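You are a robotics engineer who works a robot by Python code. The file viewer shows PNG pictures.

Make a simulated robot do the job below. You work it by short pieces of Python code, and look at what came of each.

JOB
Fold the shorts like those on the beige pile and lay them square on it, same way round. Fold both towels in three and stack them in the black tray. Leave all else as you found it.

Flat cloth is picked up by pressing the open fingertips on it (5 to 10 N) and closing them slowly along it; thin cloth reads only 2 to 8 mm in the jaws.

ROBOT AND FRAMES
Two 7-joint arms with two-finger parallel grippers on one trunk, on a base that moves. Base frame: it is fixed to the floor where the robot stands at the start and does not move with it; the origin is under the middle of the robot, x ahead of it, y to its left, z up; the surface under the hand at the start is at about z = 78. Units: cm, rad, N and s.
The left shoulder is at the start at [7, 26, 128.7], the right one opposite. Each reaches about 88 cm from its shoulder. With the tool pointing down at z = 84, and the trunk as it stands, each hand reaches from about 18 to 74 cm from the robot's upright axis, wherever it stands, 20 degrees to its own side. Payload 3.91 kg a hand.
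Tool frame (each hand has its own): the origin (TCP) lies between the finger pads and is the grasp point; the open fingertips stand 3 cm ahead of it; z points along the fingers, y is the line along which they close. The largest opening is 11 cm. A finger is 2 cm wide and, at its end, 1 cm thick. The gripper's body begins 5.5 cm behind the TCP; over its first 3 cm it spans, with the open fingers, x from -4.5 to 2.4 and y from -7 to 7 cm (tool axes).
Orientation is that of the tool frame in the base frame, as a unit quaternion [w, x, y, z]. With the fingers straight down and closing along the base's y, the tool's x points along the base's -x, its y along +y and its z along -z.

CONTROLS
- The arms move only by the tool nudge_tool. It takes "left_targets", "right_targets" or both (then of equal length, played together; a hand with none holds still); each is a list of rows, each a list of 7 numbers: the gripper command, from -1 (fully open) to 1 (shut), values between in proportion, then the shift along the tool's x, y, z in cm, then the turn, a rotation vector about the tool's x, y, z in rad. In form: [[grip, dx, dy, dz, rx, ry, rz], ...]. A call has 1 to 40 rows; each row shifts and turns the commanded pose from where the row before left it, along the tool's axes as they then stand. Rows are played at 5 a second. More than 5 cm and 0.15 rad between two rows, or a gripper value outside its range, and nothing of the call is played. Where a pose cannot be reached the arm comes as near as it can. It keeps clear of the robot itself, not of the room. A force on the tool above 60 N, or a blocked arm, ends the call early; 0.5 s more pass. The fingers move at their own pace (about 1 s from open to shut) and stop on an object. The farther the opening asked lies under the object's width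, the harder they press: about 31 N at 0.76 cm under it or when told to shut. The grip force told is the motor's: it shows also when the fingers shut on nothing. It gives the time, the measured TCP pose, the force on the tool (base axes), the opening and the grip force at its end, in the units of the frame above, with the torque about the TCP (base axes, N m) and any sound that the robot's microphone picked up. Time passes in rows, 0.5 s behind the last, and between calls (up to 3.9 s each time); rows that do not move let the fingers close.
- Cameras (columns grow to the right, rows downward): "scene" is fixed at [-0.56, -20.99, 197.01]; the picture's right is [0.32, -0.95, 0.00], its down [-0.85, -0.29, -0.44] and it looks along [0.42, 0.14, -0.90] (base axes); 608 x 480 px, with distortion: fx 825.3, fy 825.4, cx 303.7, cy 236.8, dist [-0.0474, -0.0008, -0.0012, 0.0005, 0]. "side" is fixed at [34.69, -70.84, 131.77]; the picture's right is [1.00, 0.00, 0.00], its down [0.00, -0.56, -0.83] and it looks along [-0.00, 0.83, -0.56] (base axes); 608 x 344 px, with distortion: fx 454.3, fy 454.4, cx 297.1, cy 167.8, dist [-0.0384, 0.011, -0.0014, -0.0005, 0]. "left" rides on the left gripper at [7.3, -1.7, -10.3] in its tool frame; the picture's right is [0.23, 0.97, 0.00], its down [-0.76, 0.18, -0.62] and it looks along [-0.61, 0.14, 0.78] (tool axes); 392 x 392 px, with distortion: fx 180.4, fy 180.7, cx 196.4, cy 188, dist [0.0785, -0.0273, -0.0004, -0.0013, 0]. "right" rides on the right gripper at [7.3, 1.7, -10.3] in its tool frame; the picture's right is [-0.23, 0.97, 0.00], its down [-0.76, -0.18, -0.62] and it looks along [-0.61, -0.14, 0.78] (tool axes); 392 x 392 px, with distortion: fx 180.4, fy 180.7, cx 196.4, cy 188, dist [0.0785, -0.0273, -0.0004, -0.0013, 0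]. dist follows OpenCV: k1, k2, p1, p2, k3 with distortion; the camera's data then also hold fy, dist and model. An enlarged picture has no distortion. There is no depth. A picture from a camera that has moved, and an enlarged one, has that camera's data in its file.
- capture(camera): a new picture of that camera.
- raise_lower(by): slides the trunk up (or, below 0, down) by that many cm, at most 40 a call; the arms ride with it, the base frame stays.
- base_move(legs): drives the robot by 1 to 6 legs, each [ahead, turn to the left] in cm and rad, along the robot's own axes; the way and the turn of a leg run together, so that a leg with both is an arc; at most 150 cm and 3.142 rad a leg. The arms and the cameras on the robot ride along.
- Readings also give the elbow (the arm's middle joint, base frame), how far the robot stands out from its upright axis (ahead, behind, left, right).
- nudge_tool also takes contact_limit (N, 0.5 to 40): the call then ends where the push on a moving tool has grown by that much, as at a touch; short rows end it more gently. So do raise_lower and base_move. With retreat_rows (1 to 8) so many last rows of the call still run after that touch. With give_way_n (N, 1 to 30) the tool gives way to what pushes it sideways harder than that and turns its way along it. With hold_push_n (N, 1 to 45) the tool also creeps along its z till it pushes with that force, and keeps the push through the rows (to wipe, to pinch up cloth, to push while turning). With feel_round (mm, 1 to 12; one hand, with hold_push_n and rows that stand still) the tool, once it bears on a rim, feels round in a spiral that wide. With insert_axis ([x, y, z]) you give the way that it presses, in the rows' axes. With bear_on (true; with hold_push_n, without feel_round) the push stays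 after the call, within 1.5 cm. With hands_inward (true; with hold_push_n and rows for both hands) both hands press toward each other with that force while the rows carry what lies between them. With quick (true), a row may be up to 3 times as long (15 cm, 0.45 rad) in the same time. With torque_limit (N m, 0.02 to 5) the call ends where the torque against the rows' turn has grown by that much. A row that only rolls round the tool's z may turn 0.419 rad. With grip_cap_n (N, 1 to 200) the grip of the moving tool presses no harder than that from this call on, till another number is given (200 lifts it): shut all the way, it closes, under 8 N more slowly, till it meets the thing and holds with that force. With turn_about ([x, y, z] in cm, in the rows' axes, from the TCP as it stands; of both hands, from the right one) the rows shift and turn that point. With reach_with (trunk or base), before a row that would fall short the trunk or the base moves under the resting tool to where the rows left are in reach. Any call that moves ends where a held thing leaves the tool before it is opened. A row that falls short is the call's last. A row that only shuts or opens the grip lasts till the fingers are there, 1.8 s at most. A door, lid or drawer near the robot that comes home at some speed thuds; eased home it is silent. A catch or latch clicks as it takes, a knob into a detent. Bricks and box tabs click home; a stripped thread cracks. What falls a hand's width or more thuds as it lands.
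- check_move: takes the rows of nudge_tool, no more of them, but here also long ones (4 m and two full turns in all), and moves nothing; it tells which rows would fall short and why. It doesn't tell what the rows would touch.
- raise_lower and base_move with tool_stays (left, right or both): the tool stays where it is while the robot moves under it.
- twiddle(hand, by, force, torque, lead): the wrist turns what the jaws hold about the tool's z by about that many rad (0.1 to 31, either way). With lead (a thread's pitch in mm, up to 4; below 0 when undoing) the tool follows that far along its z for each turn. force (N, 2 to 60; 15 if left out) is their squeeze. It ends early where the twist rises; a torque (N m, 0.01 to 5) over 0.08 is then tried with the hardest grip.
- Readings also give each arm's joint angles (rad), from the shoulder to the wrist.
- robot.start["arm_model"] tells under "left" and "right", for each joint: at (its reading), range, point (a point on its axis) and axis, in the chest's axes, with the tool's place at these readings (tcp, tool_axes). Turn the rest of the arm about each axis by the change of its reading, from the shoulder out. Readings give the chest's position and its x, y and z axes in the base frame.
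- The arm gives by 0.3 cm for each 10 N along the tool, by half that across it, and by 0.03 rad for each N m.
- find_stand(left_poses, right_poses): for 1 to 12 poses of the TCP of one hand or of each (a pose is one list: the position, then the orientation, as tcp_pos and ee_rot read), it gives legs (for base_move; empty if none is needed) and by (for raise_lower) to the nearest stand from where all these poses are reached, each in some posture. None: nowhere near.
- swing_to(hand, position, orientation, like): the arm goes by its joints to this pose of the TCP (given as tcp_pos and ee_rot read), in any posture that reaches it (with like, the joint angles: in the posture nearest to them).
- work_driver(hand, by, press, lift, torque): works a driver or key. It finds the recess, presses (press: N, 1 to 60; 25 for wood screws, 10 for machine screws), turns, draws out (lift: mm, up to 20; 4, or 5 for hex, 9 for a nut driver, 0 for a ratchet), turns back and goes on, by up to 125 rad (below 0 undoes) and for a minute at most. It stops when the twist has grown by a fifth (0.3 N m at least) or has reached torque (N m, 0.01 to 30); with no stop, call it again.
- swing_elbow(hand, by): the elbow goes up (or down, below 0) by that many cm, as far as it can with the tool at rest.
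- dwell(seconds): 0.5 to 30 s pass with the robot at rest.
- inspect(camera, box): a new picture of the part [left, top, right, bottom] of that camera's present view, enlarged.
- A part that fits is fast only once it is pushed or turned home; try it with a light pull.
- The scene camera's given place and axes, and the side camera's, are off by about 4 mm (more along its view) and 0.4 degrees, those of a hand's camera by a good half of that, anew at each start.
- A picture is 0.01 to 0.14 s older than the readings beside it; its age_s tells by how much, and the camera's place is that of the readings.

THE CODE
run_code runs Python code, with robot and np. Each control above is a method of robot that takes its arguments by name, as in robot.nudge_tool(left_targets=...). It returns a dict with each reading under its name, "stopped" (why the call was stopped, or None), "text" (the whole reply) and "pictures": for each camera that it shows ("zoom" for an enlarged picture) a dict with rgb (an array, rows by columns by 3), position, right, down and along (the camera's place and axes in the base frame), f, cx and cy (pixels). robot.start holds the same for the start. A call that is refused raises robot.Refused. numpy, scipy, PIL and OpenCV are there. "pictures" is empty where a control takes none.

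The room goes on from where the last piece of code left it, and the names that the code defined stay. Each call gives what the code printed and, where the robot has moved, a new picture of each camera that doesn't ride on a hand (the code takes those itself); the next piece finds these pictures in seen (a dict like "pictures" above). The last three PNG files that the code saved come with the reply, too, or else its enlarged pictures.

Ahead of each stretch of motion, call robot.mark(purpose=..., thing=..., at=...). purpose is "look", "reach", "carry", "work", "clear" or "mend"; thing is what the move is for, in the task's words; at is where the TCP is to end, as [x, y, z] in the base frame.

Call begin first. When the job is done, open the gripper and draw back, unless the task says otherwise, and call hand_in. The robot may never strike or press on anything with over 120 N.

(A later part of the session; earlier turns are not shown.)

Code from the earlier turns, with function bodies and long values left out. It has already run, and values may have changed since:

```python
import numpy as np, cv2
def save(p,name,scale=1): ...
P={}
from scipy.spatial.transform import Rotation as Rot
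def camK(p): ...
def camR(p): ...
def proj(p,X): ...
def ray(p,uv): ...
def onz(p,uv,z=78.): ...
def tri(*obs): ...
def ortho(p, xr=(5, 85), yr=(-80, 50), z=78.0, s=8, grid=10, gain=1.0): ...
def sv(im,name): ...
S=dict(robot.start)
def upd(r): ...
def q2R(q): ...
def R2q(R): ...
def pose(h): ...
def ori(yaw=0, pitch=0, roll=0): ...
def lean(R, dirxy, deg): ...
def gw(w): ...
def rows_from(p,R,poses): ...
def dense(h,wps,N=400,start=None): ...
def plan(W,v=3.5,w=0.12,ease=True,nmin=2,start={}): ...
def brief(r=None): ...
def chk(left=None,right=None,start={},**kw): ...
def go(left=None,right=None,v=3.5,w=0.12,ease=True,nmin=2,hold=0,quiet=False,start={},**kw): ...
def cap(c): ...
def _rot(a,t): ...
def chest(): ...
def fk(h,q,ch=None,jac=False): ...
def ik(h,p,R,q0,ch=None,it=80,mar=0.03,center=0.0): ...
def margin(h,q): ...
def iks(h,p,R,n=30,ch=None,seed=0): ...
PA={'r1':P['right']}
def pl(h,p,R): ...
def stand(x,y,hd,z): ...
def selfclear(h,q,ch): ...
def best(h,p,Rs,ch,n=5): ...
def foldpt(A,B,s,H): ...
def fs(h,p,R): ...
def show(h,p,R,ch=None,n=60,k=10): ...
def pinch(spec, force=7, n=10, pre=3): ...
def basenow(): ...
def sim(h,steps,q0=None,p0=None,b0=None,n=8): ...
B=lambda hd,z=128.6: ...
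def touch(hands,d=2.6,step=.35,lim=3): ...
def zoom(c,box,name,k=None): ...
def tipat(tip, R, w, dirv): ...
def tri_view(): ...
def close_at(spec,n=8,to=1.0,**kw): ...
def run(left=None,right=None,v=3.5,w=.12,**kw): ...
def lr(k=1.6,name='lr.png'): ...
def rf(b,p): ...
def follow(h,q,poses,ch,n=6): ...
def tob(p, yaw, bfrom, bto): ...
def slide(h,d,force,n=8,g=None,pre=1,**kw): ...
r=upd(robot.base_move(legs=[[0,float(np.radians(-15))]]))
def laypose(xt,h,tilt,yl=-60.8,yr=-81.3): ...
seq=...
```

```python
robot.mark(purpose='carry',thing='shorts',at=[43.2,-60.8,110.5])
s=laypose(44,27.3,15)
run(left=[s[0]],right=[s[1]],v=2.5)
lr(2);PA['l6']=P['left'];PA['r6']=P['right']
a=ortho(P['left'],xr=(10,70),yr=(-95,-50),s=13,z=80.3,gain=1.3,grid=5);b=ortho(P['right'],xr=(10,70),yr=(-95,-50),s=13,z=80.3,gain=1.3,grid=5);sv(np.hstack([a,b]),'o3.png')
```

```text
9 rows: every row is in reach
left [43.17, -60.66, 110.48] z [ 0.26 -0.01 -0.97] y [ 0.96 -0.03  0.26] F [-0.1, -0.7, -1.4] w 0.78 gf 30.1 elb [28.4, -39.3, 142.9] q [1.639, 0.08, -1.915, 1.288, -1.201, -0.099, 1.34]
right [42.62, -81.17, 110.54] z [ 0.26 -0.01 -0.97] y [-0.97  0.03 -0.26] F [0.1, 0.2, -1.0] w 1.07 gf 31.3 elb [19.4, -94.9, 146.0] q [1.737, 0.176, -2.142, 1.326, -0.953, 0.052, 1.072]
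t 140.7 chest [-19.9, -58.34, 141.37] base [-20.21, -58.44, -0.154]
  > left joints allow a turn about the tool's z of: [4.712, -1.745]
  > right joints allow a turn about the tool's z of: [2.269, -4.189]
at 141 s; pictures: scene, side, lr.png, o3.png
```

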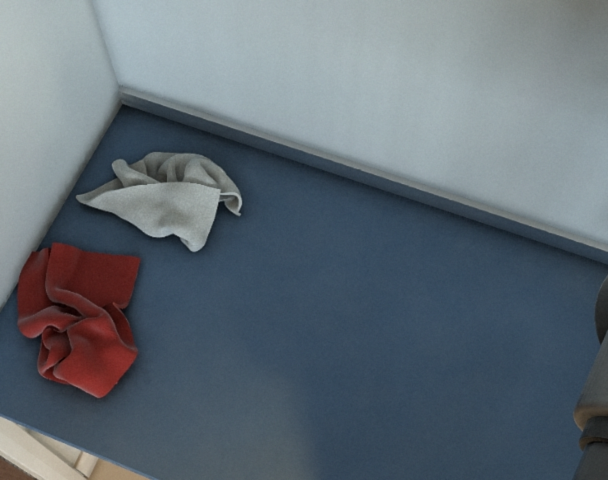

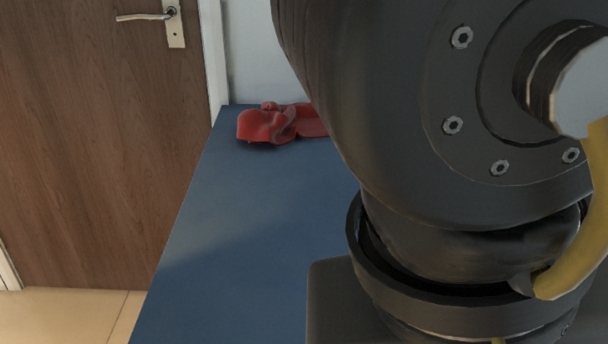

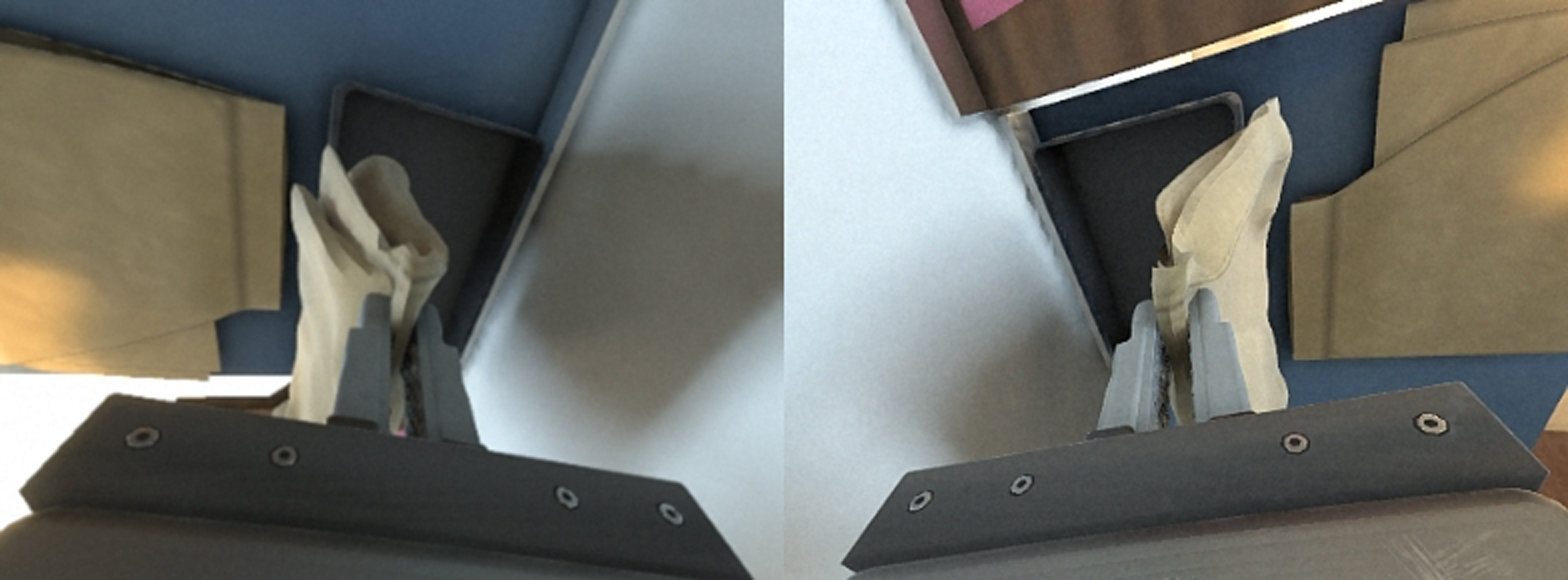

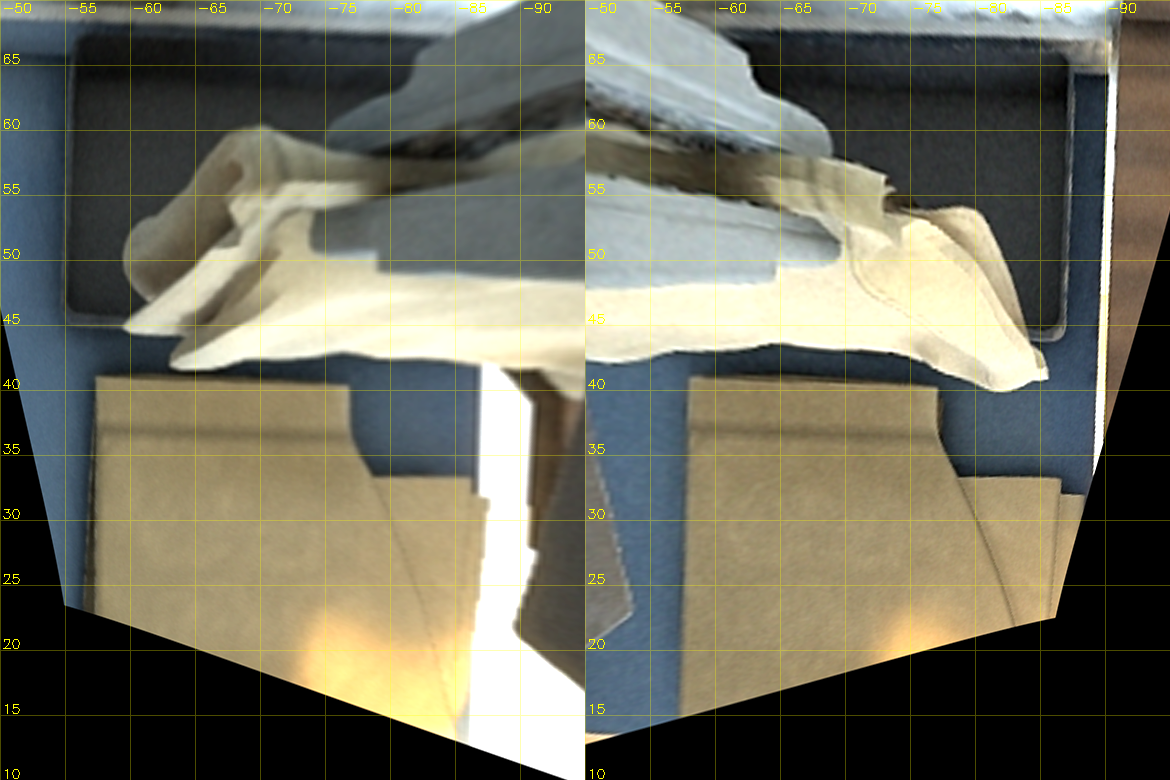

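```python
robot.mark(purpose='carry',thing='shorts onto the beige pile',at=[17,-60.6,85.5])
seq=[laypose(x,h,t,-60.6,-81.1) for x,h,t in[(43.5,21,17),(41.5,17.3,19),(38,15.5,22),(33,13,26),(27,9,30),(21.8,5,35),(18.6,3,38)]]
run(left=[s[0] for s in seq],right=[s[1] for s in seq],v=2.0)
lr(2)
a=ortho(P['left'],xr=(5,50),yr=(-92,-50),s=16,z=81,gain=1.3,grid=5);b=ortho(P['right'],xr=(5,50),yr=(-92,-50),s=16,z=81,gain=1.3,grid=5);sv(np.hstack([a,b]),'o3.png')
```

```text
22 rows: every row is in reach
left [16.71, -60.64, 85.77] z [ 0.61 -0.01 -0.79] y [ 0.79 -0.02  0.61] F [0.8, -0.5, -0.2] w 0.78 gf 29.7 elb [17.8, -50.0, 120.1] q [1.0, -0.265, -2.351, 1.522, -1.47, -1.077, 2.368]
right [16.14, -80.91, 85.7] z [ 0.62 -0.01 -0.79] y [-0.79  0.03 -0.62] F [0.8, 0.0, 0.1] w 0.96 gf 28.2 elb [11.1, -101.8, 122.0] q [1.073, 0.374, -2.552, 1.864, 0.368, -1.246, 0.44]
t 146.9 chest [-19.89, -58.35, 141.33] base [-20.21, -58.44, -0.154]
  > left joints allow a turn about the tool's z of: [0.698, -0.524]
  > right joints allow a turn about the tool's z of: [4.712, -3.491]
at 147 s; pictures: scene, side, lr.png, o3.png
```

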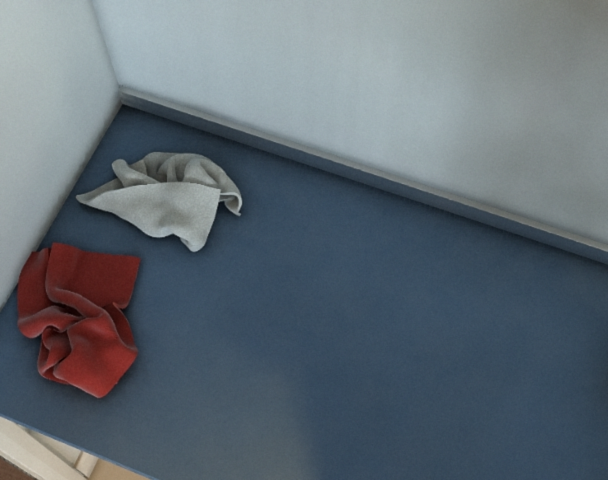

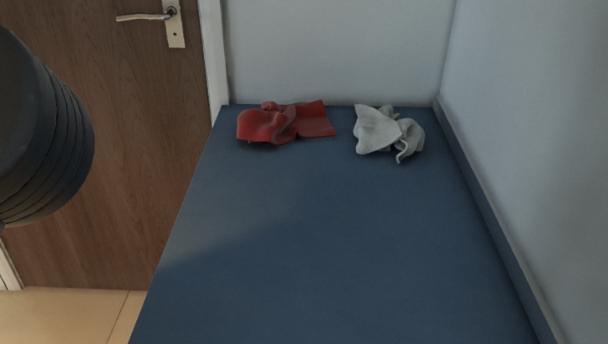

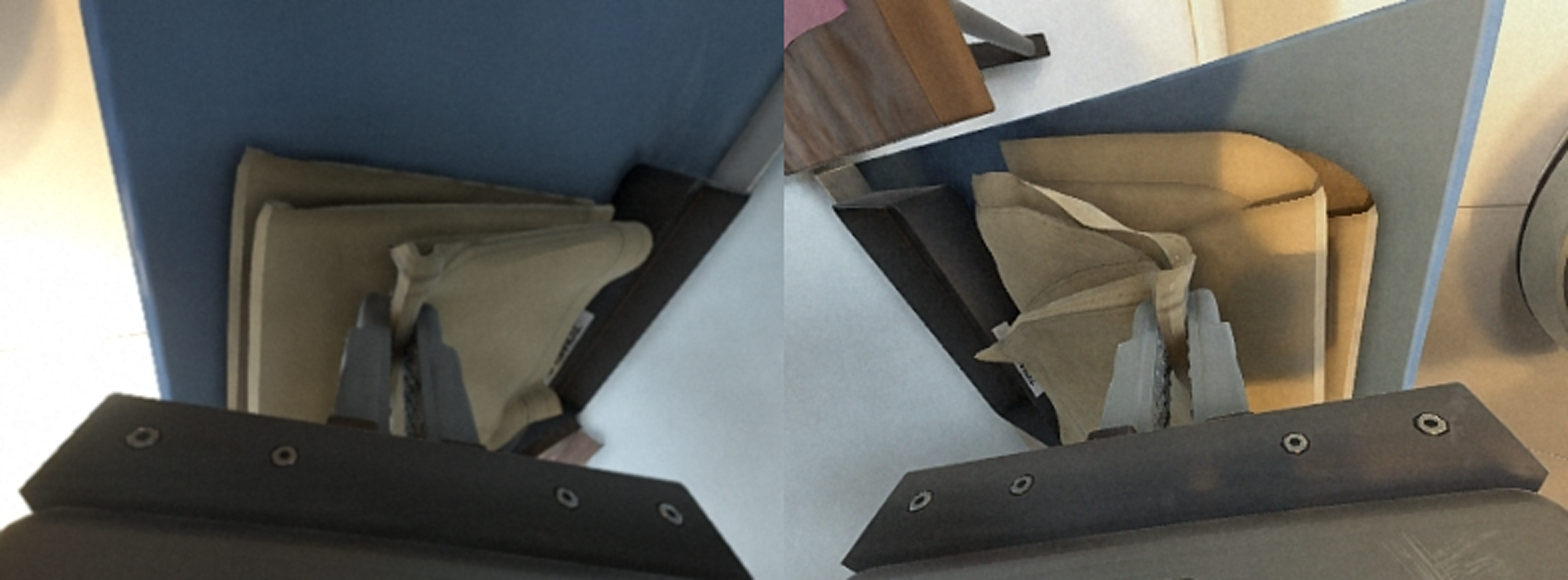

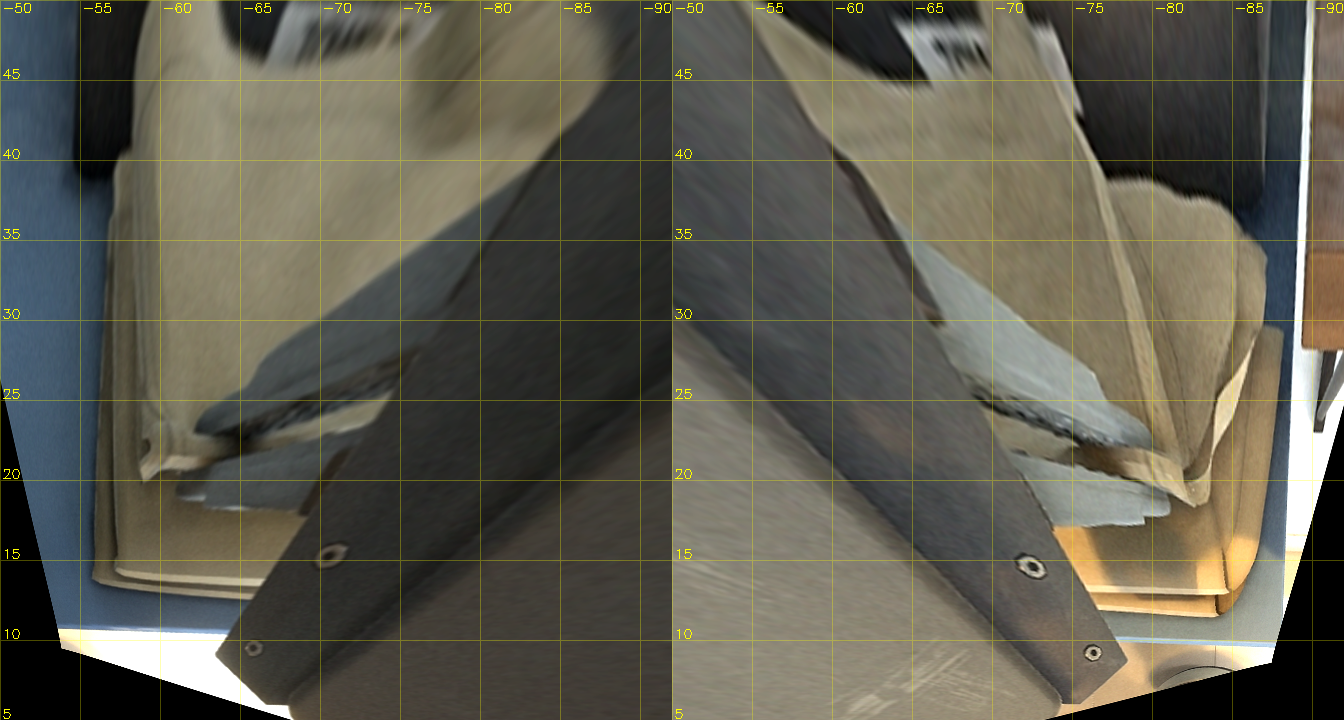

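```python
def upose(xu,zu,w,tilt,yl=-60.5,yr=-81.0):
    # pose by the pad tip of the upper (+x) finger
    out=[]
    for yw,y,dx in((-91.7,yl,0),(88.3,yr,-.9)):
        R=lean(ori(yw),(1,-.03),tilt);s=np.sign(R.apply([0,1,0])[0])
        out.append((np.array([xu+dx,y,zu])-R.apply([0,s*w/2,3]),R,gw(w) if w>1.2 else 1.))
    return out
s1=upose(17.0,82.2,.85,36);s2=upose(18.3,83.15,2.6,36);s3=upose(16.3,82.7,2.6,32);s4=upose(15.6,82.0,2.6,30);s5=upose(17,88,3,22);s6=upose(24,100,5,8)
r=chk(left=[s[0] for s in(s1,s2,s3,s4,s5,s6)],right=[s[1] for s in(s1,s2,s3,s4,s5,s6)])
if 'every row' in r['text']:
    robot.mark(purpose='carry',thing='shorts onto the beige pile',at=[15,-60.5,84.4])
    go(left=[s1[0]],right=[s1[1]],v=1,contact_limit=6)
    lr(2)
```

```text
10 rows: every row is in reach
STOPPED: stopped in row 5 (left hand): the force on the tool changed by as much as was asked; the commanded pose now lies on the row's line, as far along as the tool got
left [15.17, -60.46, 84.55] z [ 0.6  -0.03 -0.8 ] y [ 0.8  -0.02  0.6 ] F [1.5, 0.7, 3.6] w 0.78 gf 30.0 elb [17.1, -48.8, 118.4] q [0.944, -0.232, -2.314, 1.51, -1.45, -1.143, 2.306]
right [14.18, -80.91, 84.57] z [ 0.59 -0.02 -0.8 ] y [-0.8   0.02 -0.6 ] F [1.3, 0.4, 2.2] w 0.96 gf 29.5 elb [8.6, -102.91, 119.7] q [0.981, 0.419, -2.496, 1.854, 0.487, -1.241, 0.253]
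t 149.0 chest [-19.94, -58.35, 141.37] base [-20.22, -58.44, -0.154]
  > left joints allow a turn about the tool's z of: [0.873, -0.698]
  > right joints allow a turn about the tool's z of: [4.712, -3.491]
  > stopped in row 5 (left hand): the force on the tool changed by as much as was asked; the commanded pose now lies on the row's line, as far along as the tool got
at 149 s; pictures: scene, side, lr.png
```

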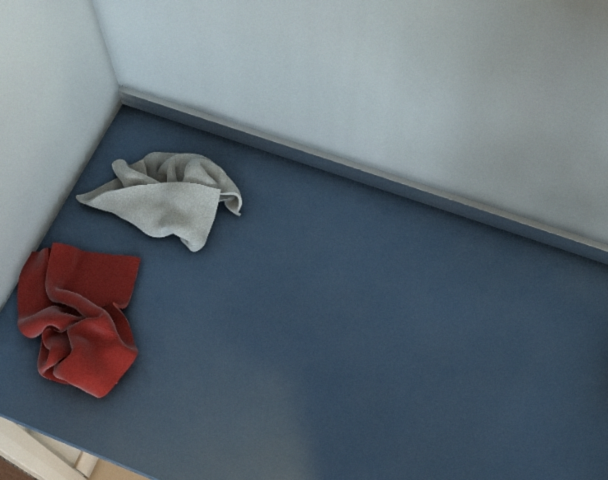

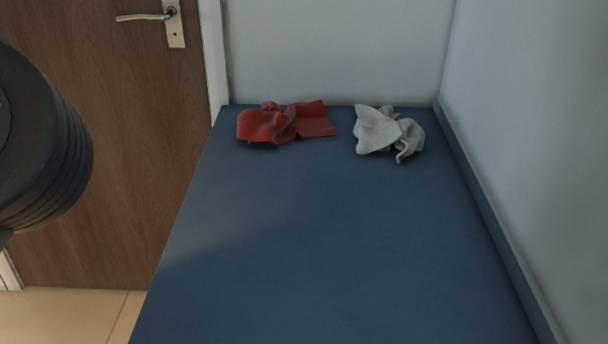

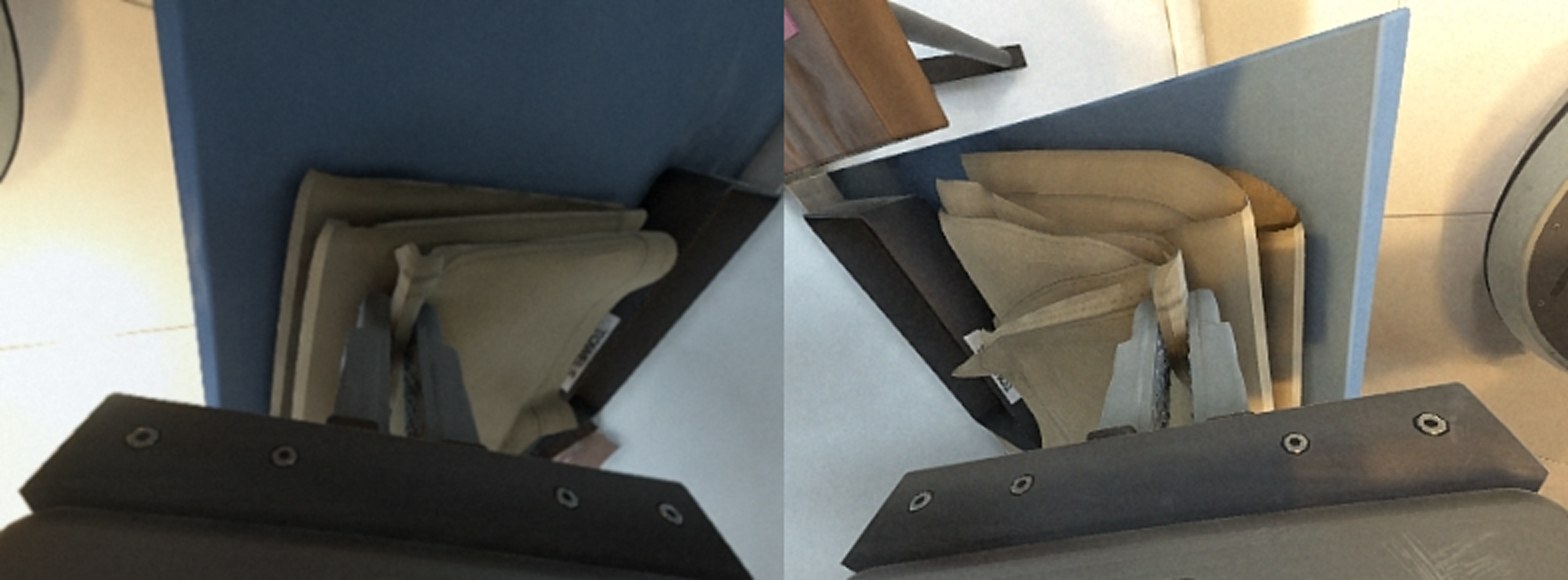

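```python
s2=upose(18.5,83.55,2.6,36);s3=upose(16.5,83.3,2.6,32);s4=upose(15.8,82.8,2.6,30);s5=upose(16.5,88,3.5,22);s6=upose(26,99,7,6)
robot.mark(purpose='clear',thing='shorts',at=[25.5,-60.5,102])
go(left=[s2[0]],right=[s2[1]],nmin=4,ease=False,quiet=True)
go(left=[s3[0],s4[0]],right=[s3[1],s4[1]],v=.8,quiet=True);print(S['left_wrist_force'],S['right_wrist_force'])
run(left=[s5[0],s6[0]],right=[s5[1],s6[1]],v=3)
lr(2)
a=ortho(P['left'],xr=(5,50),yr=(-92,-50),s=16,z=82,gain=1.3,grid=5);b=ortho(P['right'],xr=(5,50),yr=(-92,-50),s=16,z=82,gain=1.3,grid=5);sv(np.hstack([a,b]),'o3.png')
```

```text
[0.3, -0.5, 0.8] [0.2, -0.3, 0.4]
9 rows: every row is in reach
left [22.29, -60.41, 101.62] z [ 0.1  -0.   -0.99] y [ 0.99 -0.03  0.1 ] F [-0.2, -0.3, -0.2] w 7.07 gf 0.2 elb [28.1, -40.7, 137.6] q [1.508, 0.04, -2.0, 1.857, -1.208, -0.274, 1.925]
right [21.35, -80.94, 101.66] z [ 0.1  -0.   -0.99] y [-0.99  0.03 -0.1 ] F [0.3, -0.2, 0.2] w 7.1 gf 0.0 elb [16.0, -103.0, 135.4] q [1.431, 0.419, -1.883, 1.974, -1.258, -0.361, 1.412]
t 155.7 chest [-19.9, -58.35, 141.28] base [-20.21, -58.44, -0.154]
  > left joints allow a turn about the tool's z of: [5.061, -1.047]
  > right joints allow a turn about the tool's z of: [1.571, -4.538]
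at 156 s; pictures: scene, side, lr.png, o3.png
```

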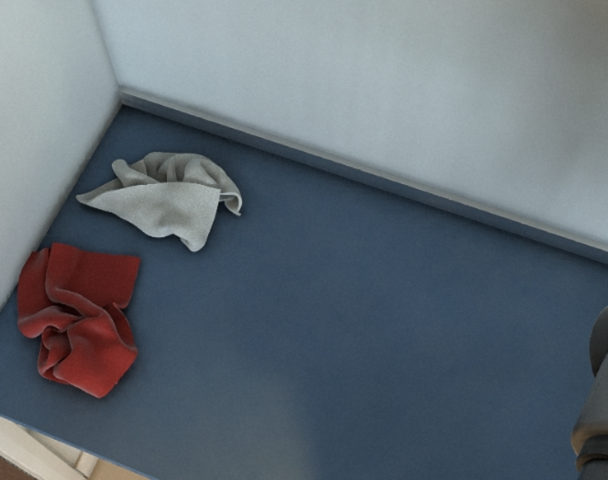

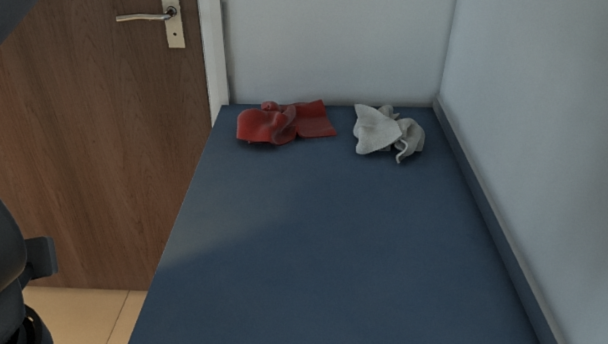

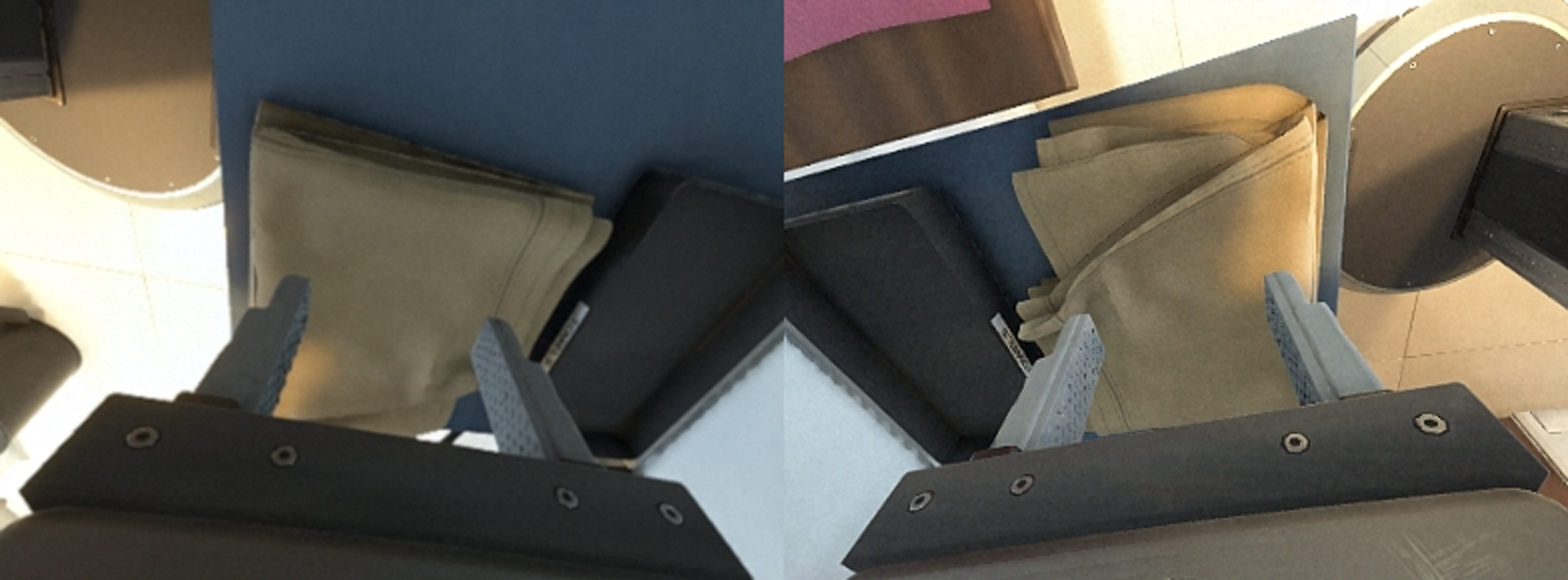

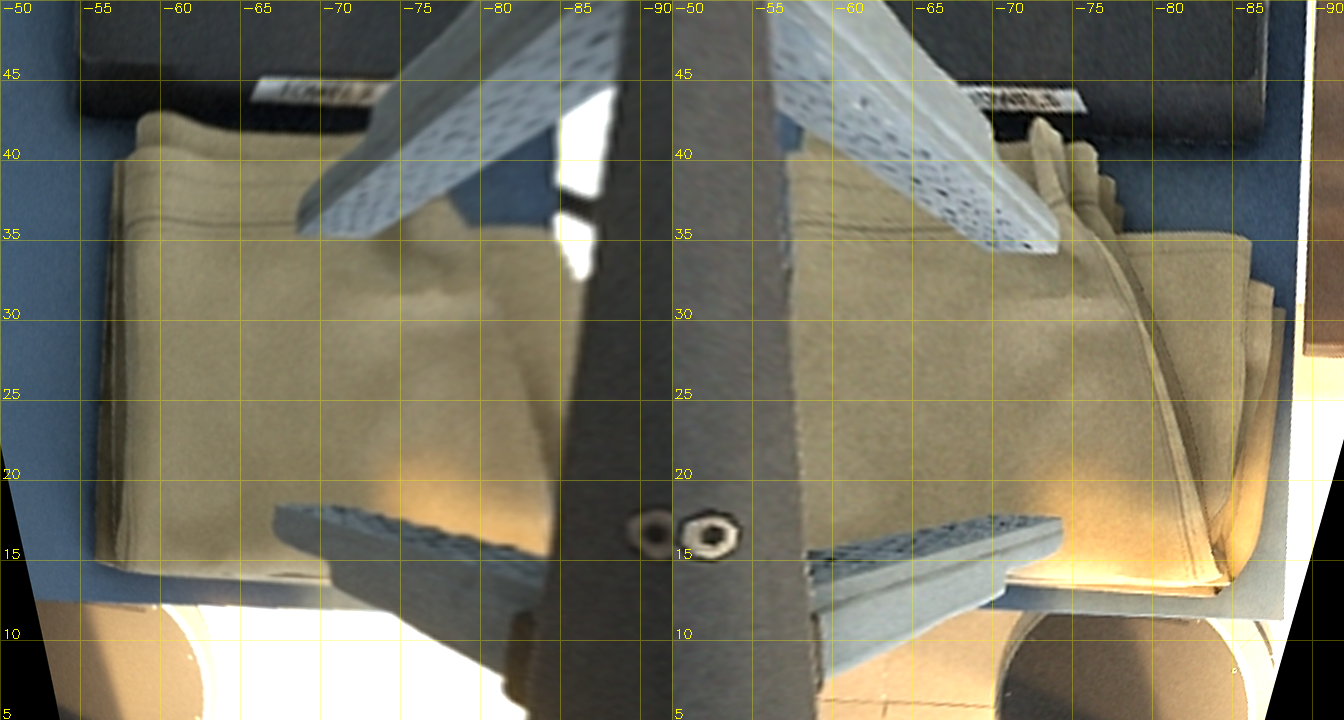

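```python
za=zoom('right',[95,115,185,205],'z1.png');zb=zoom('left',[190,120,310,230],'z2.png');zc=zoom('right',[100,30,290,220],'z3.png')
```

```text
at 156 s; pictures: z1.png, z2.png, z3.png
```

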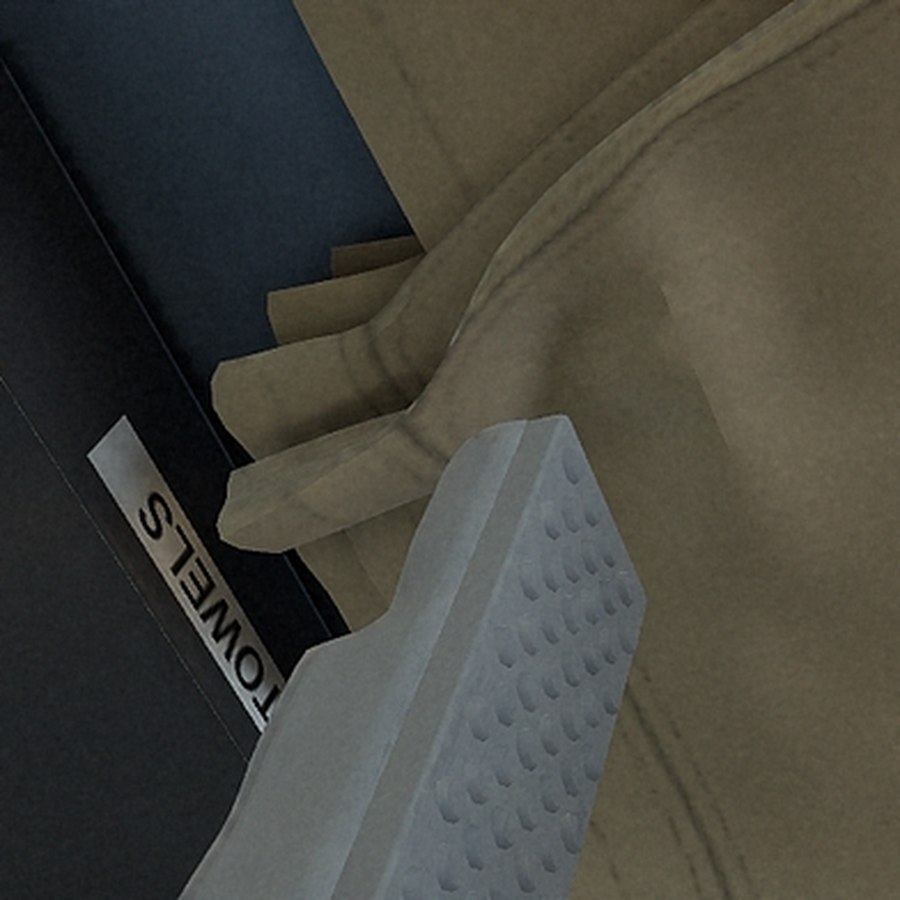

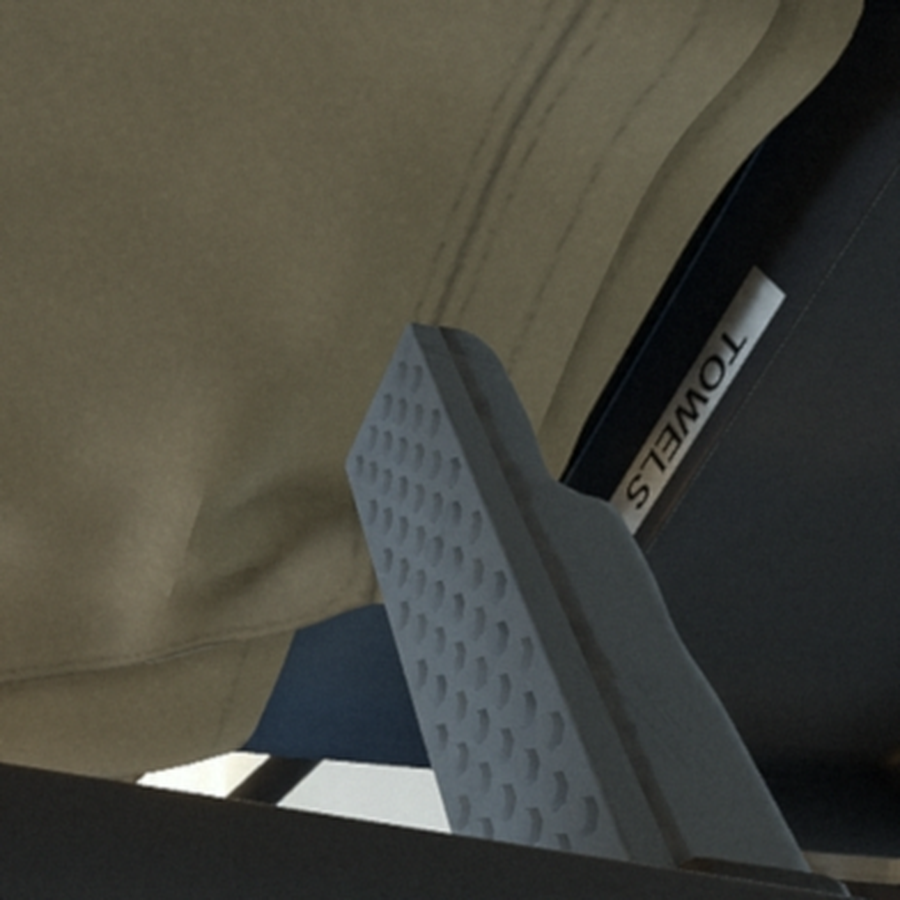

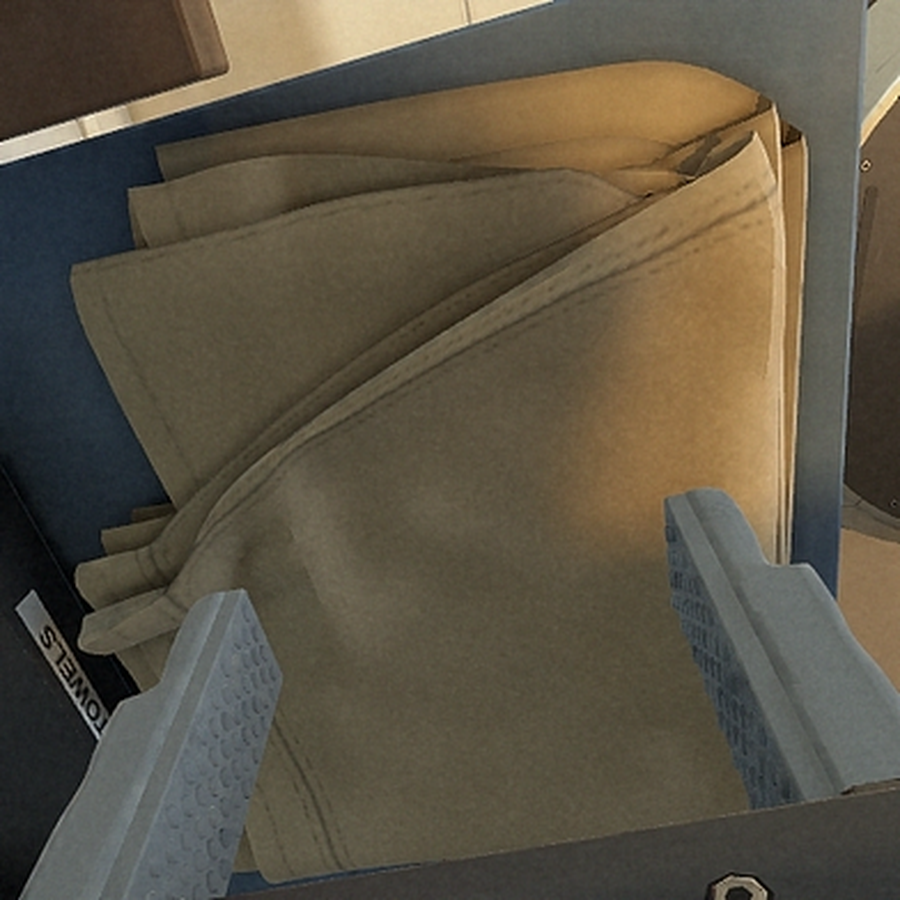

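```python
Z={}
Z['gs']=zoom('scene',[65,120,255,270],'z1.png',1.9);Z['rs']=zoom('scene',[0,230,190,410],'z2.png',1.9);Z['side']=zoom('side',[225,80,435,180],'z3.png',2.2)
print([z['rgb'].shape for z in Z.values()])
```

```text
[(480, 608, 3), (480, 608, 3), (346, 608, 3)]
at 156 s; pictures: z1.png, z2.png, z3.png
```

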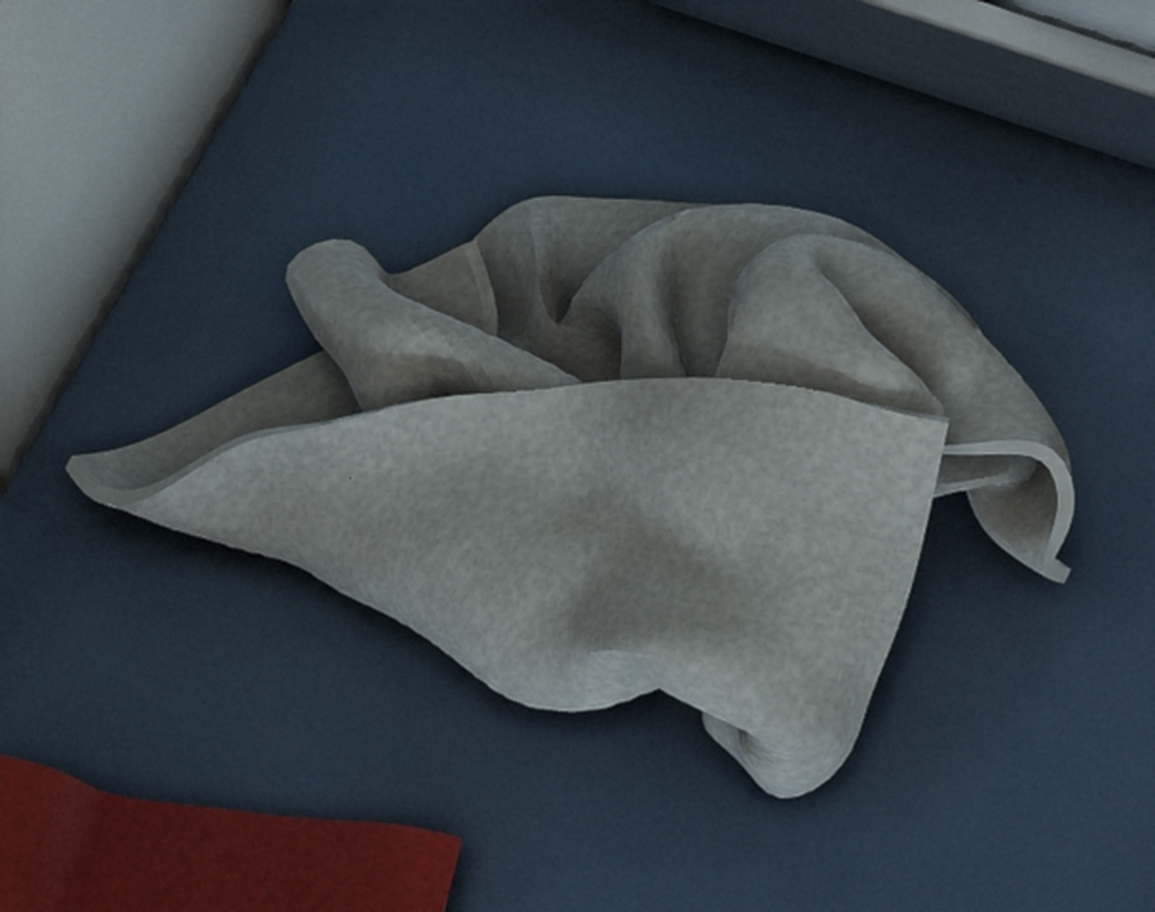

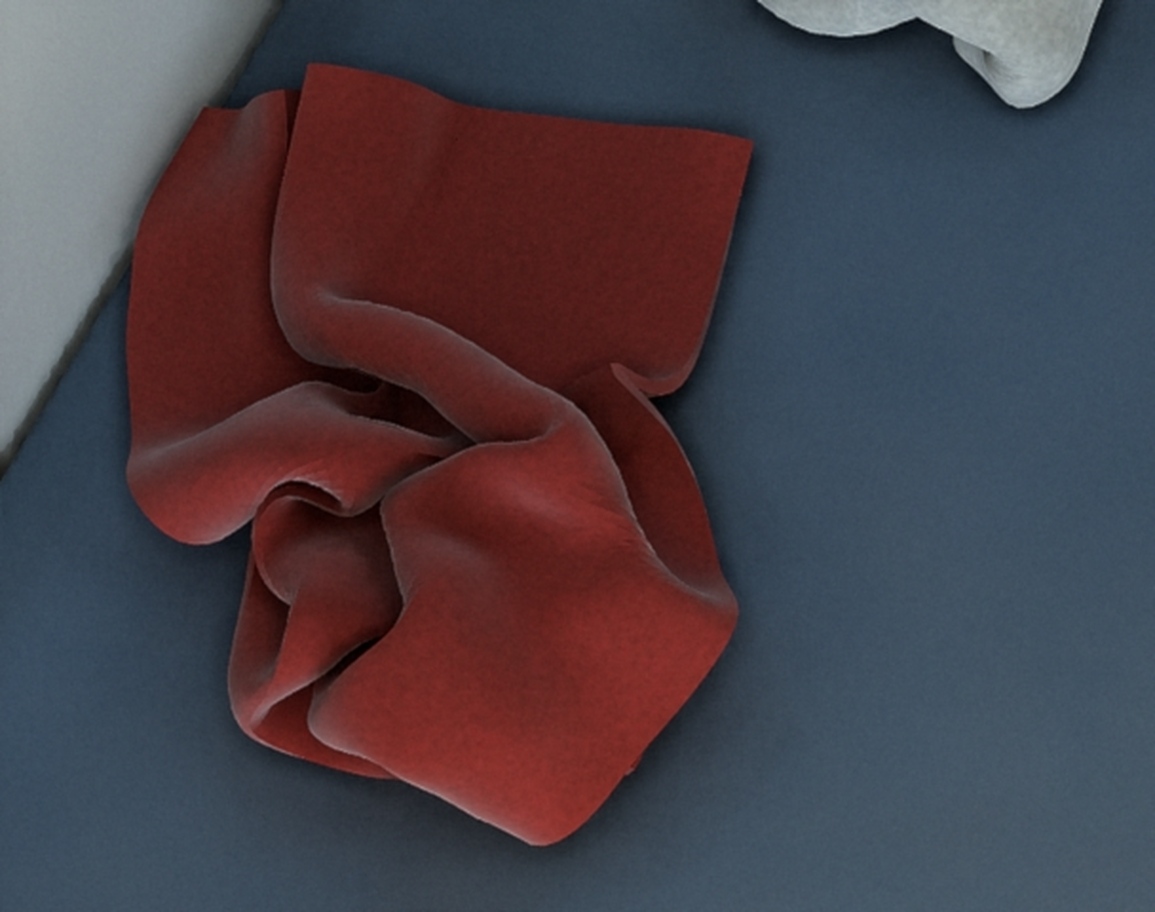

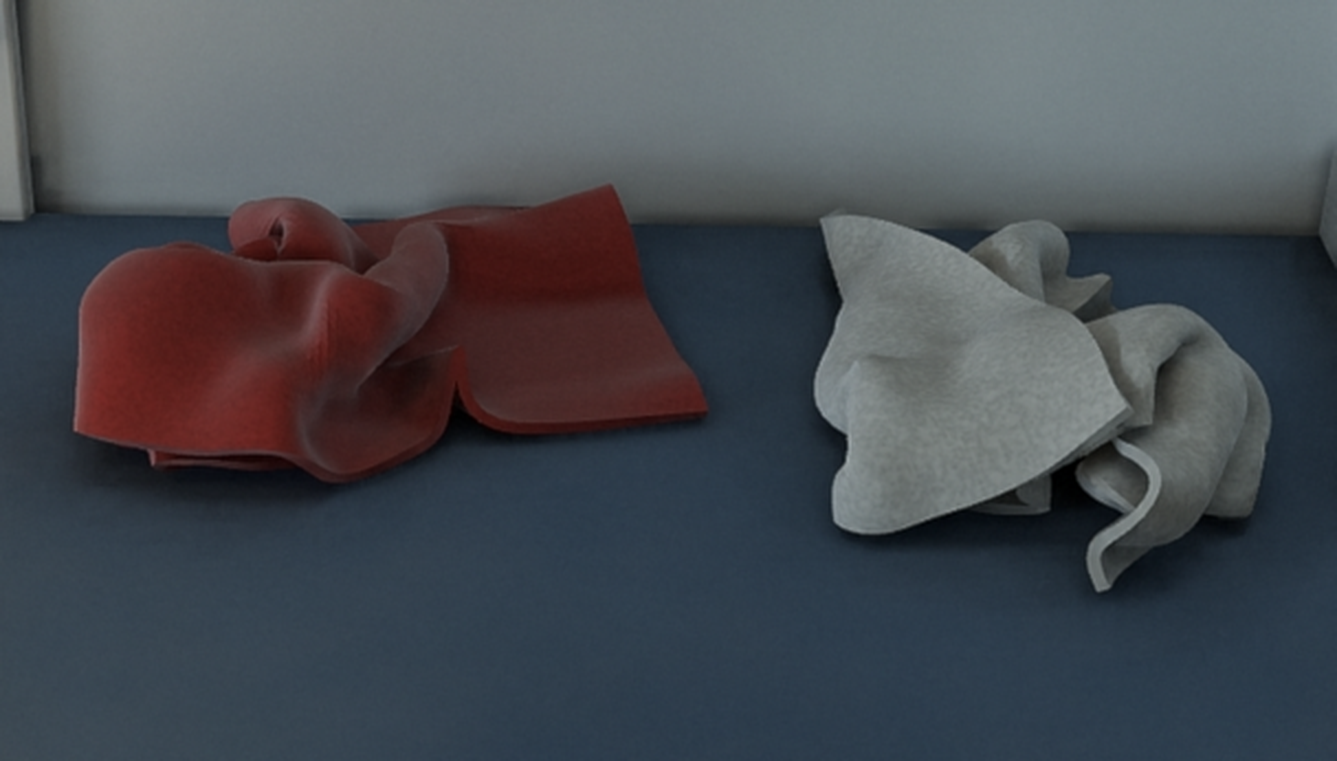

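```python
def T2(k,a,b): 
    X,e=tri((Z[k],np.array(a)/1.9),(Z['side'],np.array(b)/2.2));return X,e
pts={}
for n,k,a,b in [('R1','rs',(752,141),(706,408)),('R1-2','rs',(685,385),(500,425)),('kink','rs',(615,365),(460,348)),('Rlow','rs',(736,610),(335,478)),('R2','rs',(540,845),(76,432)),('Rfold','rs',(310,65),(610,186)),('Rtiny','rs',(630,774),(152,462)),
                ('G1','gs',(948,420),(1133,410)),('G2','gs',(1066,575),(1100,588)),('Gfoldnear','gs',(790,795),(845,525)),('Gfoldfar','gs',(70,465),(835,212)),('Garch','gs',(1060,460),(1155,480)),('G3','gs',(475,241),(1108,275))]:
    X,e=T2(k,a,b);pts[n]=X;print(n,X,e)
d=lambda *n:sum(np.linalg.norm(pts[a]-pts[b]) for a,b in zip(n,n[1:]))
print('red edge',d('R1','R1-2','kink','Rlow','R2'),'grey',d('G1','Gfoldnear'),d('G1','Gfoldfar'),d('G1','Gfoldfar','G3'))
cap('scene');sv(ortho(P['scene'],xr=(10,72),yr=(0,42),s=16,z=80,gain=1.5,grid=5),'o1.png')
save(PA['l2'],'l.png',2)
```

```text
R1 [43.24 21.31 78.83] [0.39, 0.39]
R1-2 [35.38 20.04 78.7 ] [0.7, 0.7]
kink [34.19 21.31 81.32] [0.39, 0.39]
Rlow [29.37 15.59 79.07] [0.88, 0.88]
R2 [20.46 17.69 79.86] [0.49, 0.49]
Rfold [40.18 34.38 81.54] [0.39, 0.39]
Rtiny [23.28 16.22 79.5 ] [0.48, 0.48]
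G1 [56.53 12.31 83.92] [0.39, 0.39]
G2 [55.49  9.   79.06] [0.34, 0.34]
Gfoldnear [47.45 13.74 78.47] [0.49, 0.49]
Gfoldfar [49.45 35.26 80.01] [0.31, 0.31]
Garch [56.81  9.36 83.  ] [0.38, 0.38]
G3 [58.86 27.31 81.24] [0.34, 0.34]
red edge 28.104748782740916 grey 10.686074311240644 24.333655018698963 36.707393765478066
at 156 s; pictures: o1.png, l.png
```

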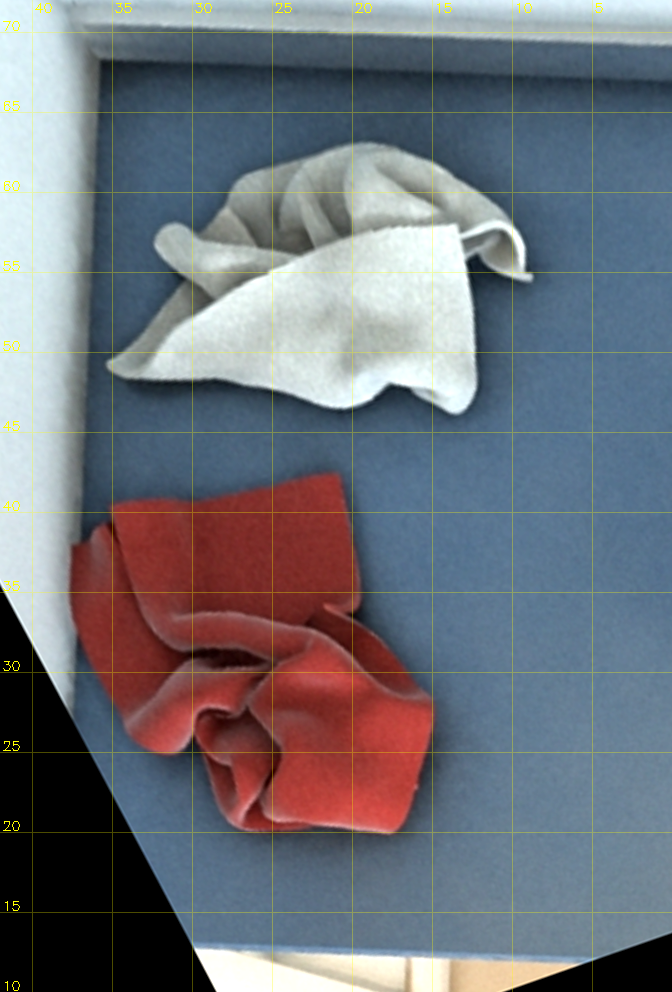

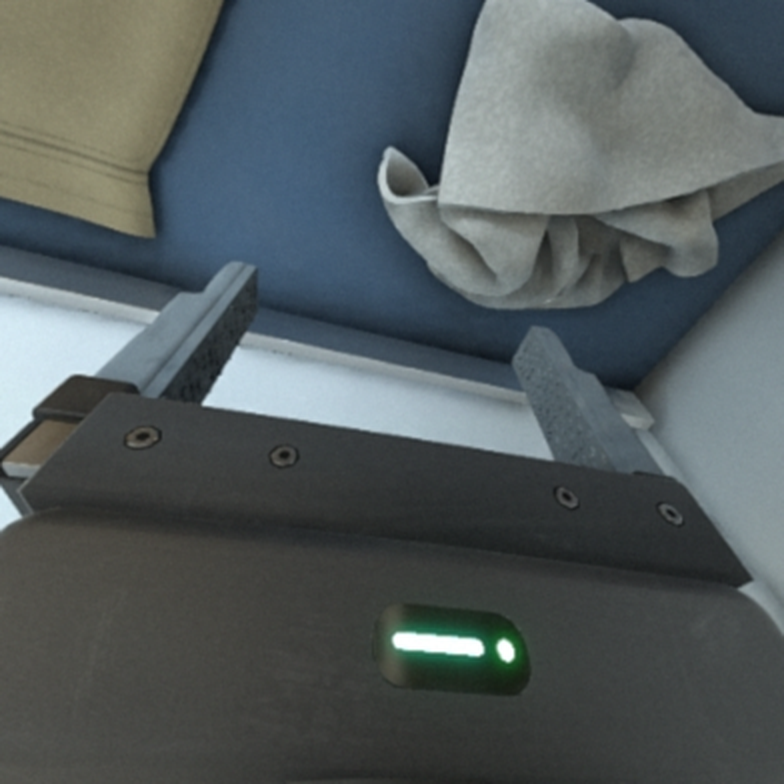

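```python
def toR(R,bfrom,bto): return Rot.from_euler('z',bto[2]-bfrom[2],degrees=True)*R
b=basenow();T1=[-3,-24,63]
RL=lean(ori(5),(0,1),15);RR=ori(183)
pL,_=tob([21.5,14,105],0,T1,b);pR,_=tob([41.3,21,105],0,T1,b);print(b,pL,pR)
robot.mark(purpose='reach',thing='red towel, corners of a short edge',at=[21.5,14,92])
run(left=[(pL,toR(RL,T1,b),gw(5))],right=[(pR,toR(RR,T1,b),gw(5))])
PA['l7']=cap('left');PA['r7']=cap('right');lr(2)
```

```text
[-19.48 -58.41  -8.74 141.28] [ 24.28 -69.78 105.  ] [ 37.13 -86.39 105.  ]
7 rows: every row is in reach
left [24.24, -69.82, 104.92] z [ 0.24  0.09 -0.97] y [0.89 0.38 0.26] F [0.1, 0.0, 0.2] w 5.14 gf 0.1 elb [24.1, -52.2, 141.0] q [1.602, -0.283, -2.018, 1.557, -1.297, -0.154, 2.41]
right [37.15, -86.33, 105.01] z [-0.  0. -1.] y [-0.93 -0.37 -0.  ] F [-0.2, -0.1, 0.3] w 5.11 gf 0.0 elb [18.5, -98.5, 139.5] q [1.555, 0.284, -1.944, 1.215, -1.208, 0.119, 0.424]
t 157.5 chest [-19.93, -58.37, 141.2] base [-20.22, -58.44, -0.154]
  > left joints allow a turn about the tool's z of: [5.585, -0.524]
  > right joints allow a turn about the tool's z of: [2.618, -3.665]
at 158 s; pictures: scene, side, lr.png
```

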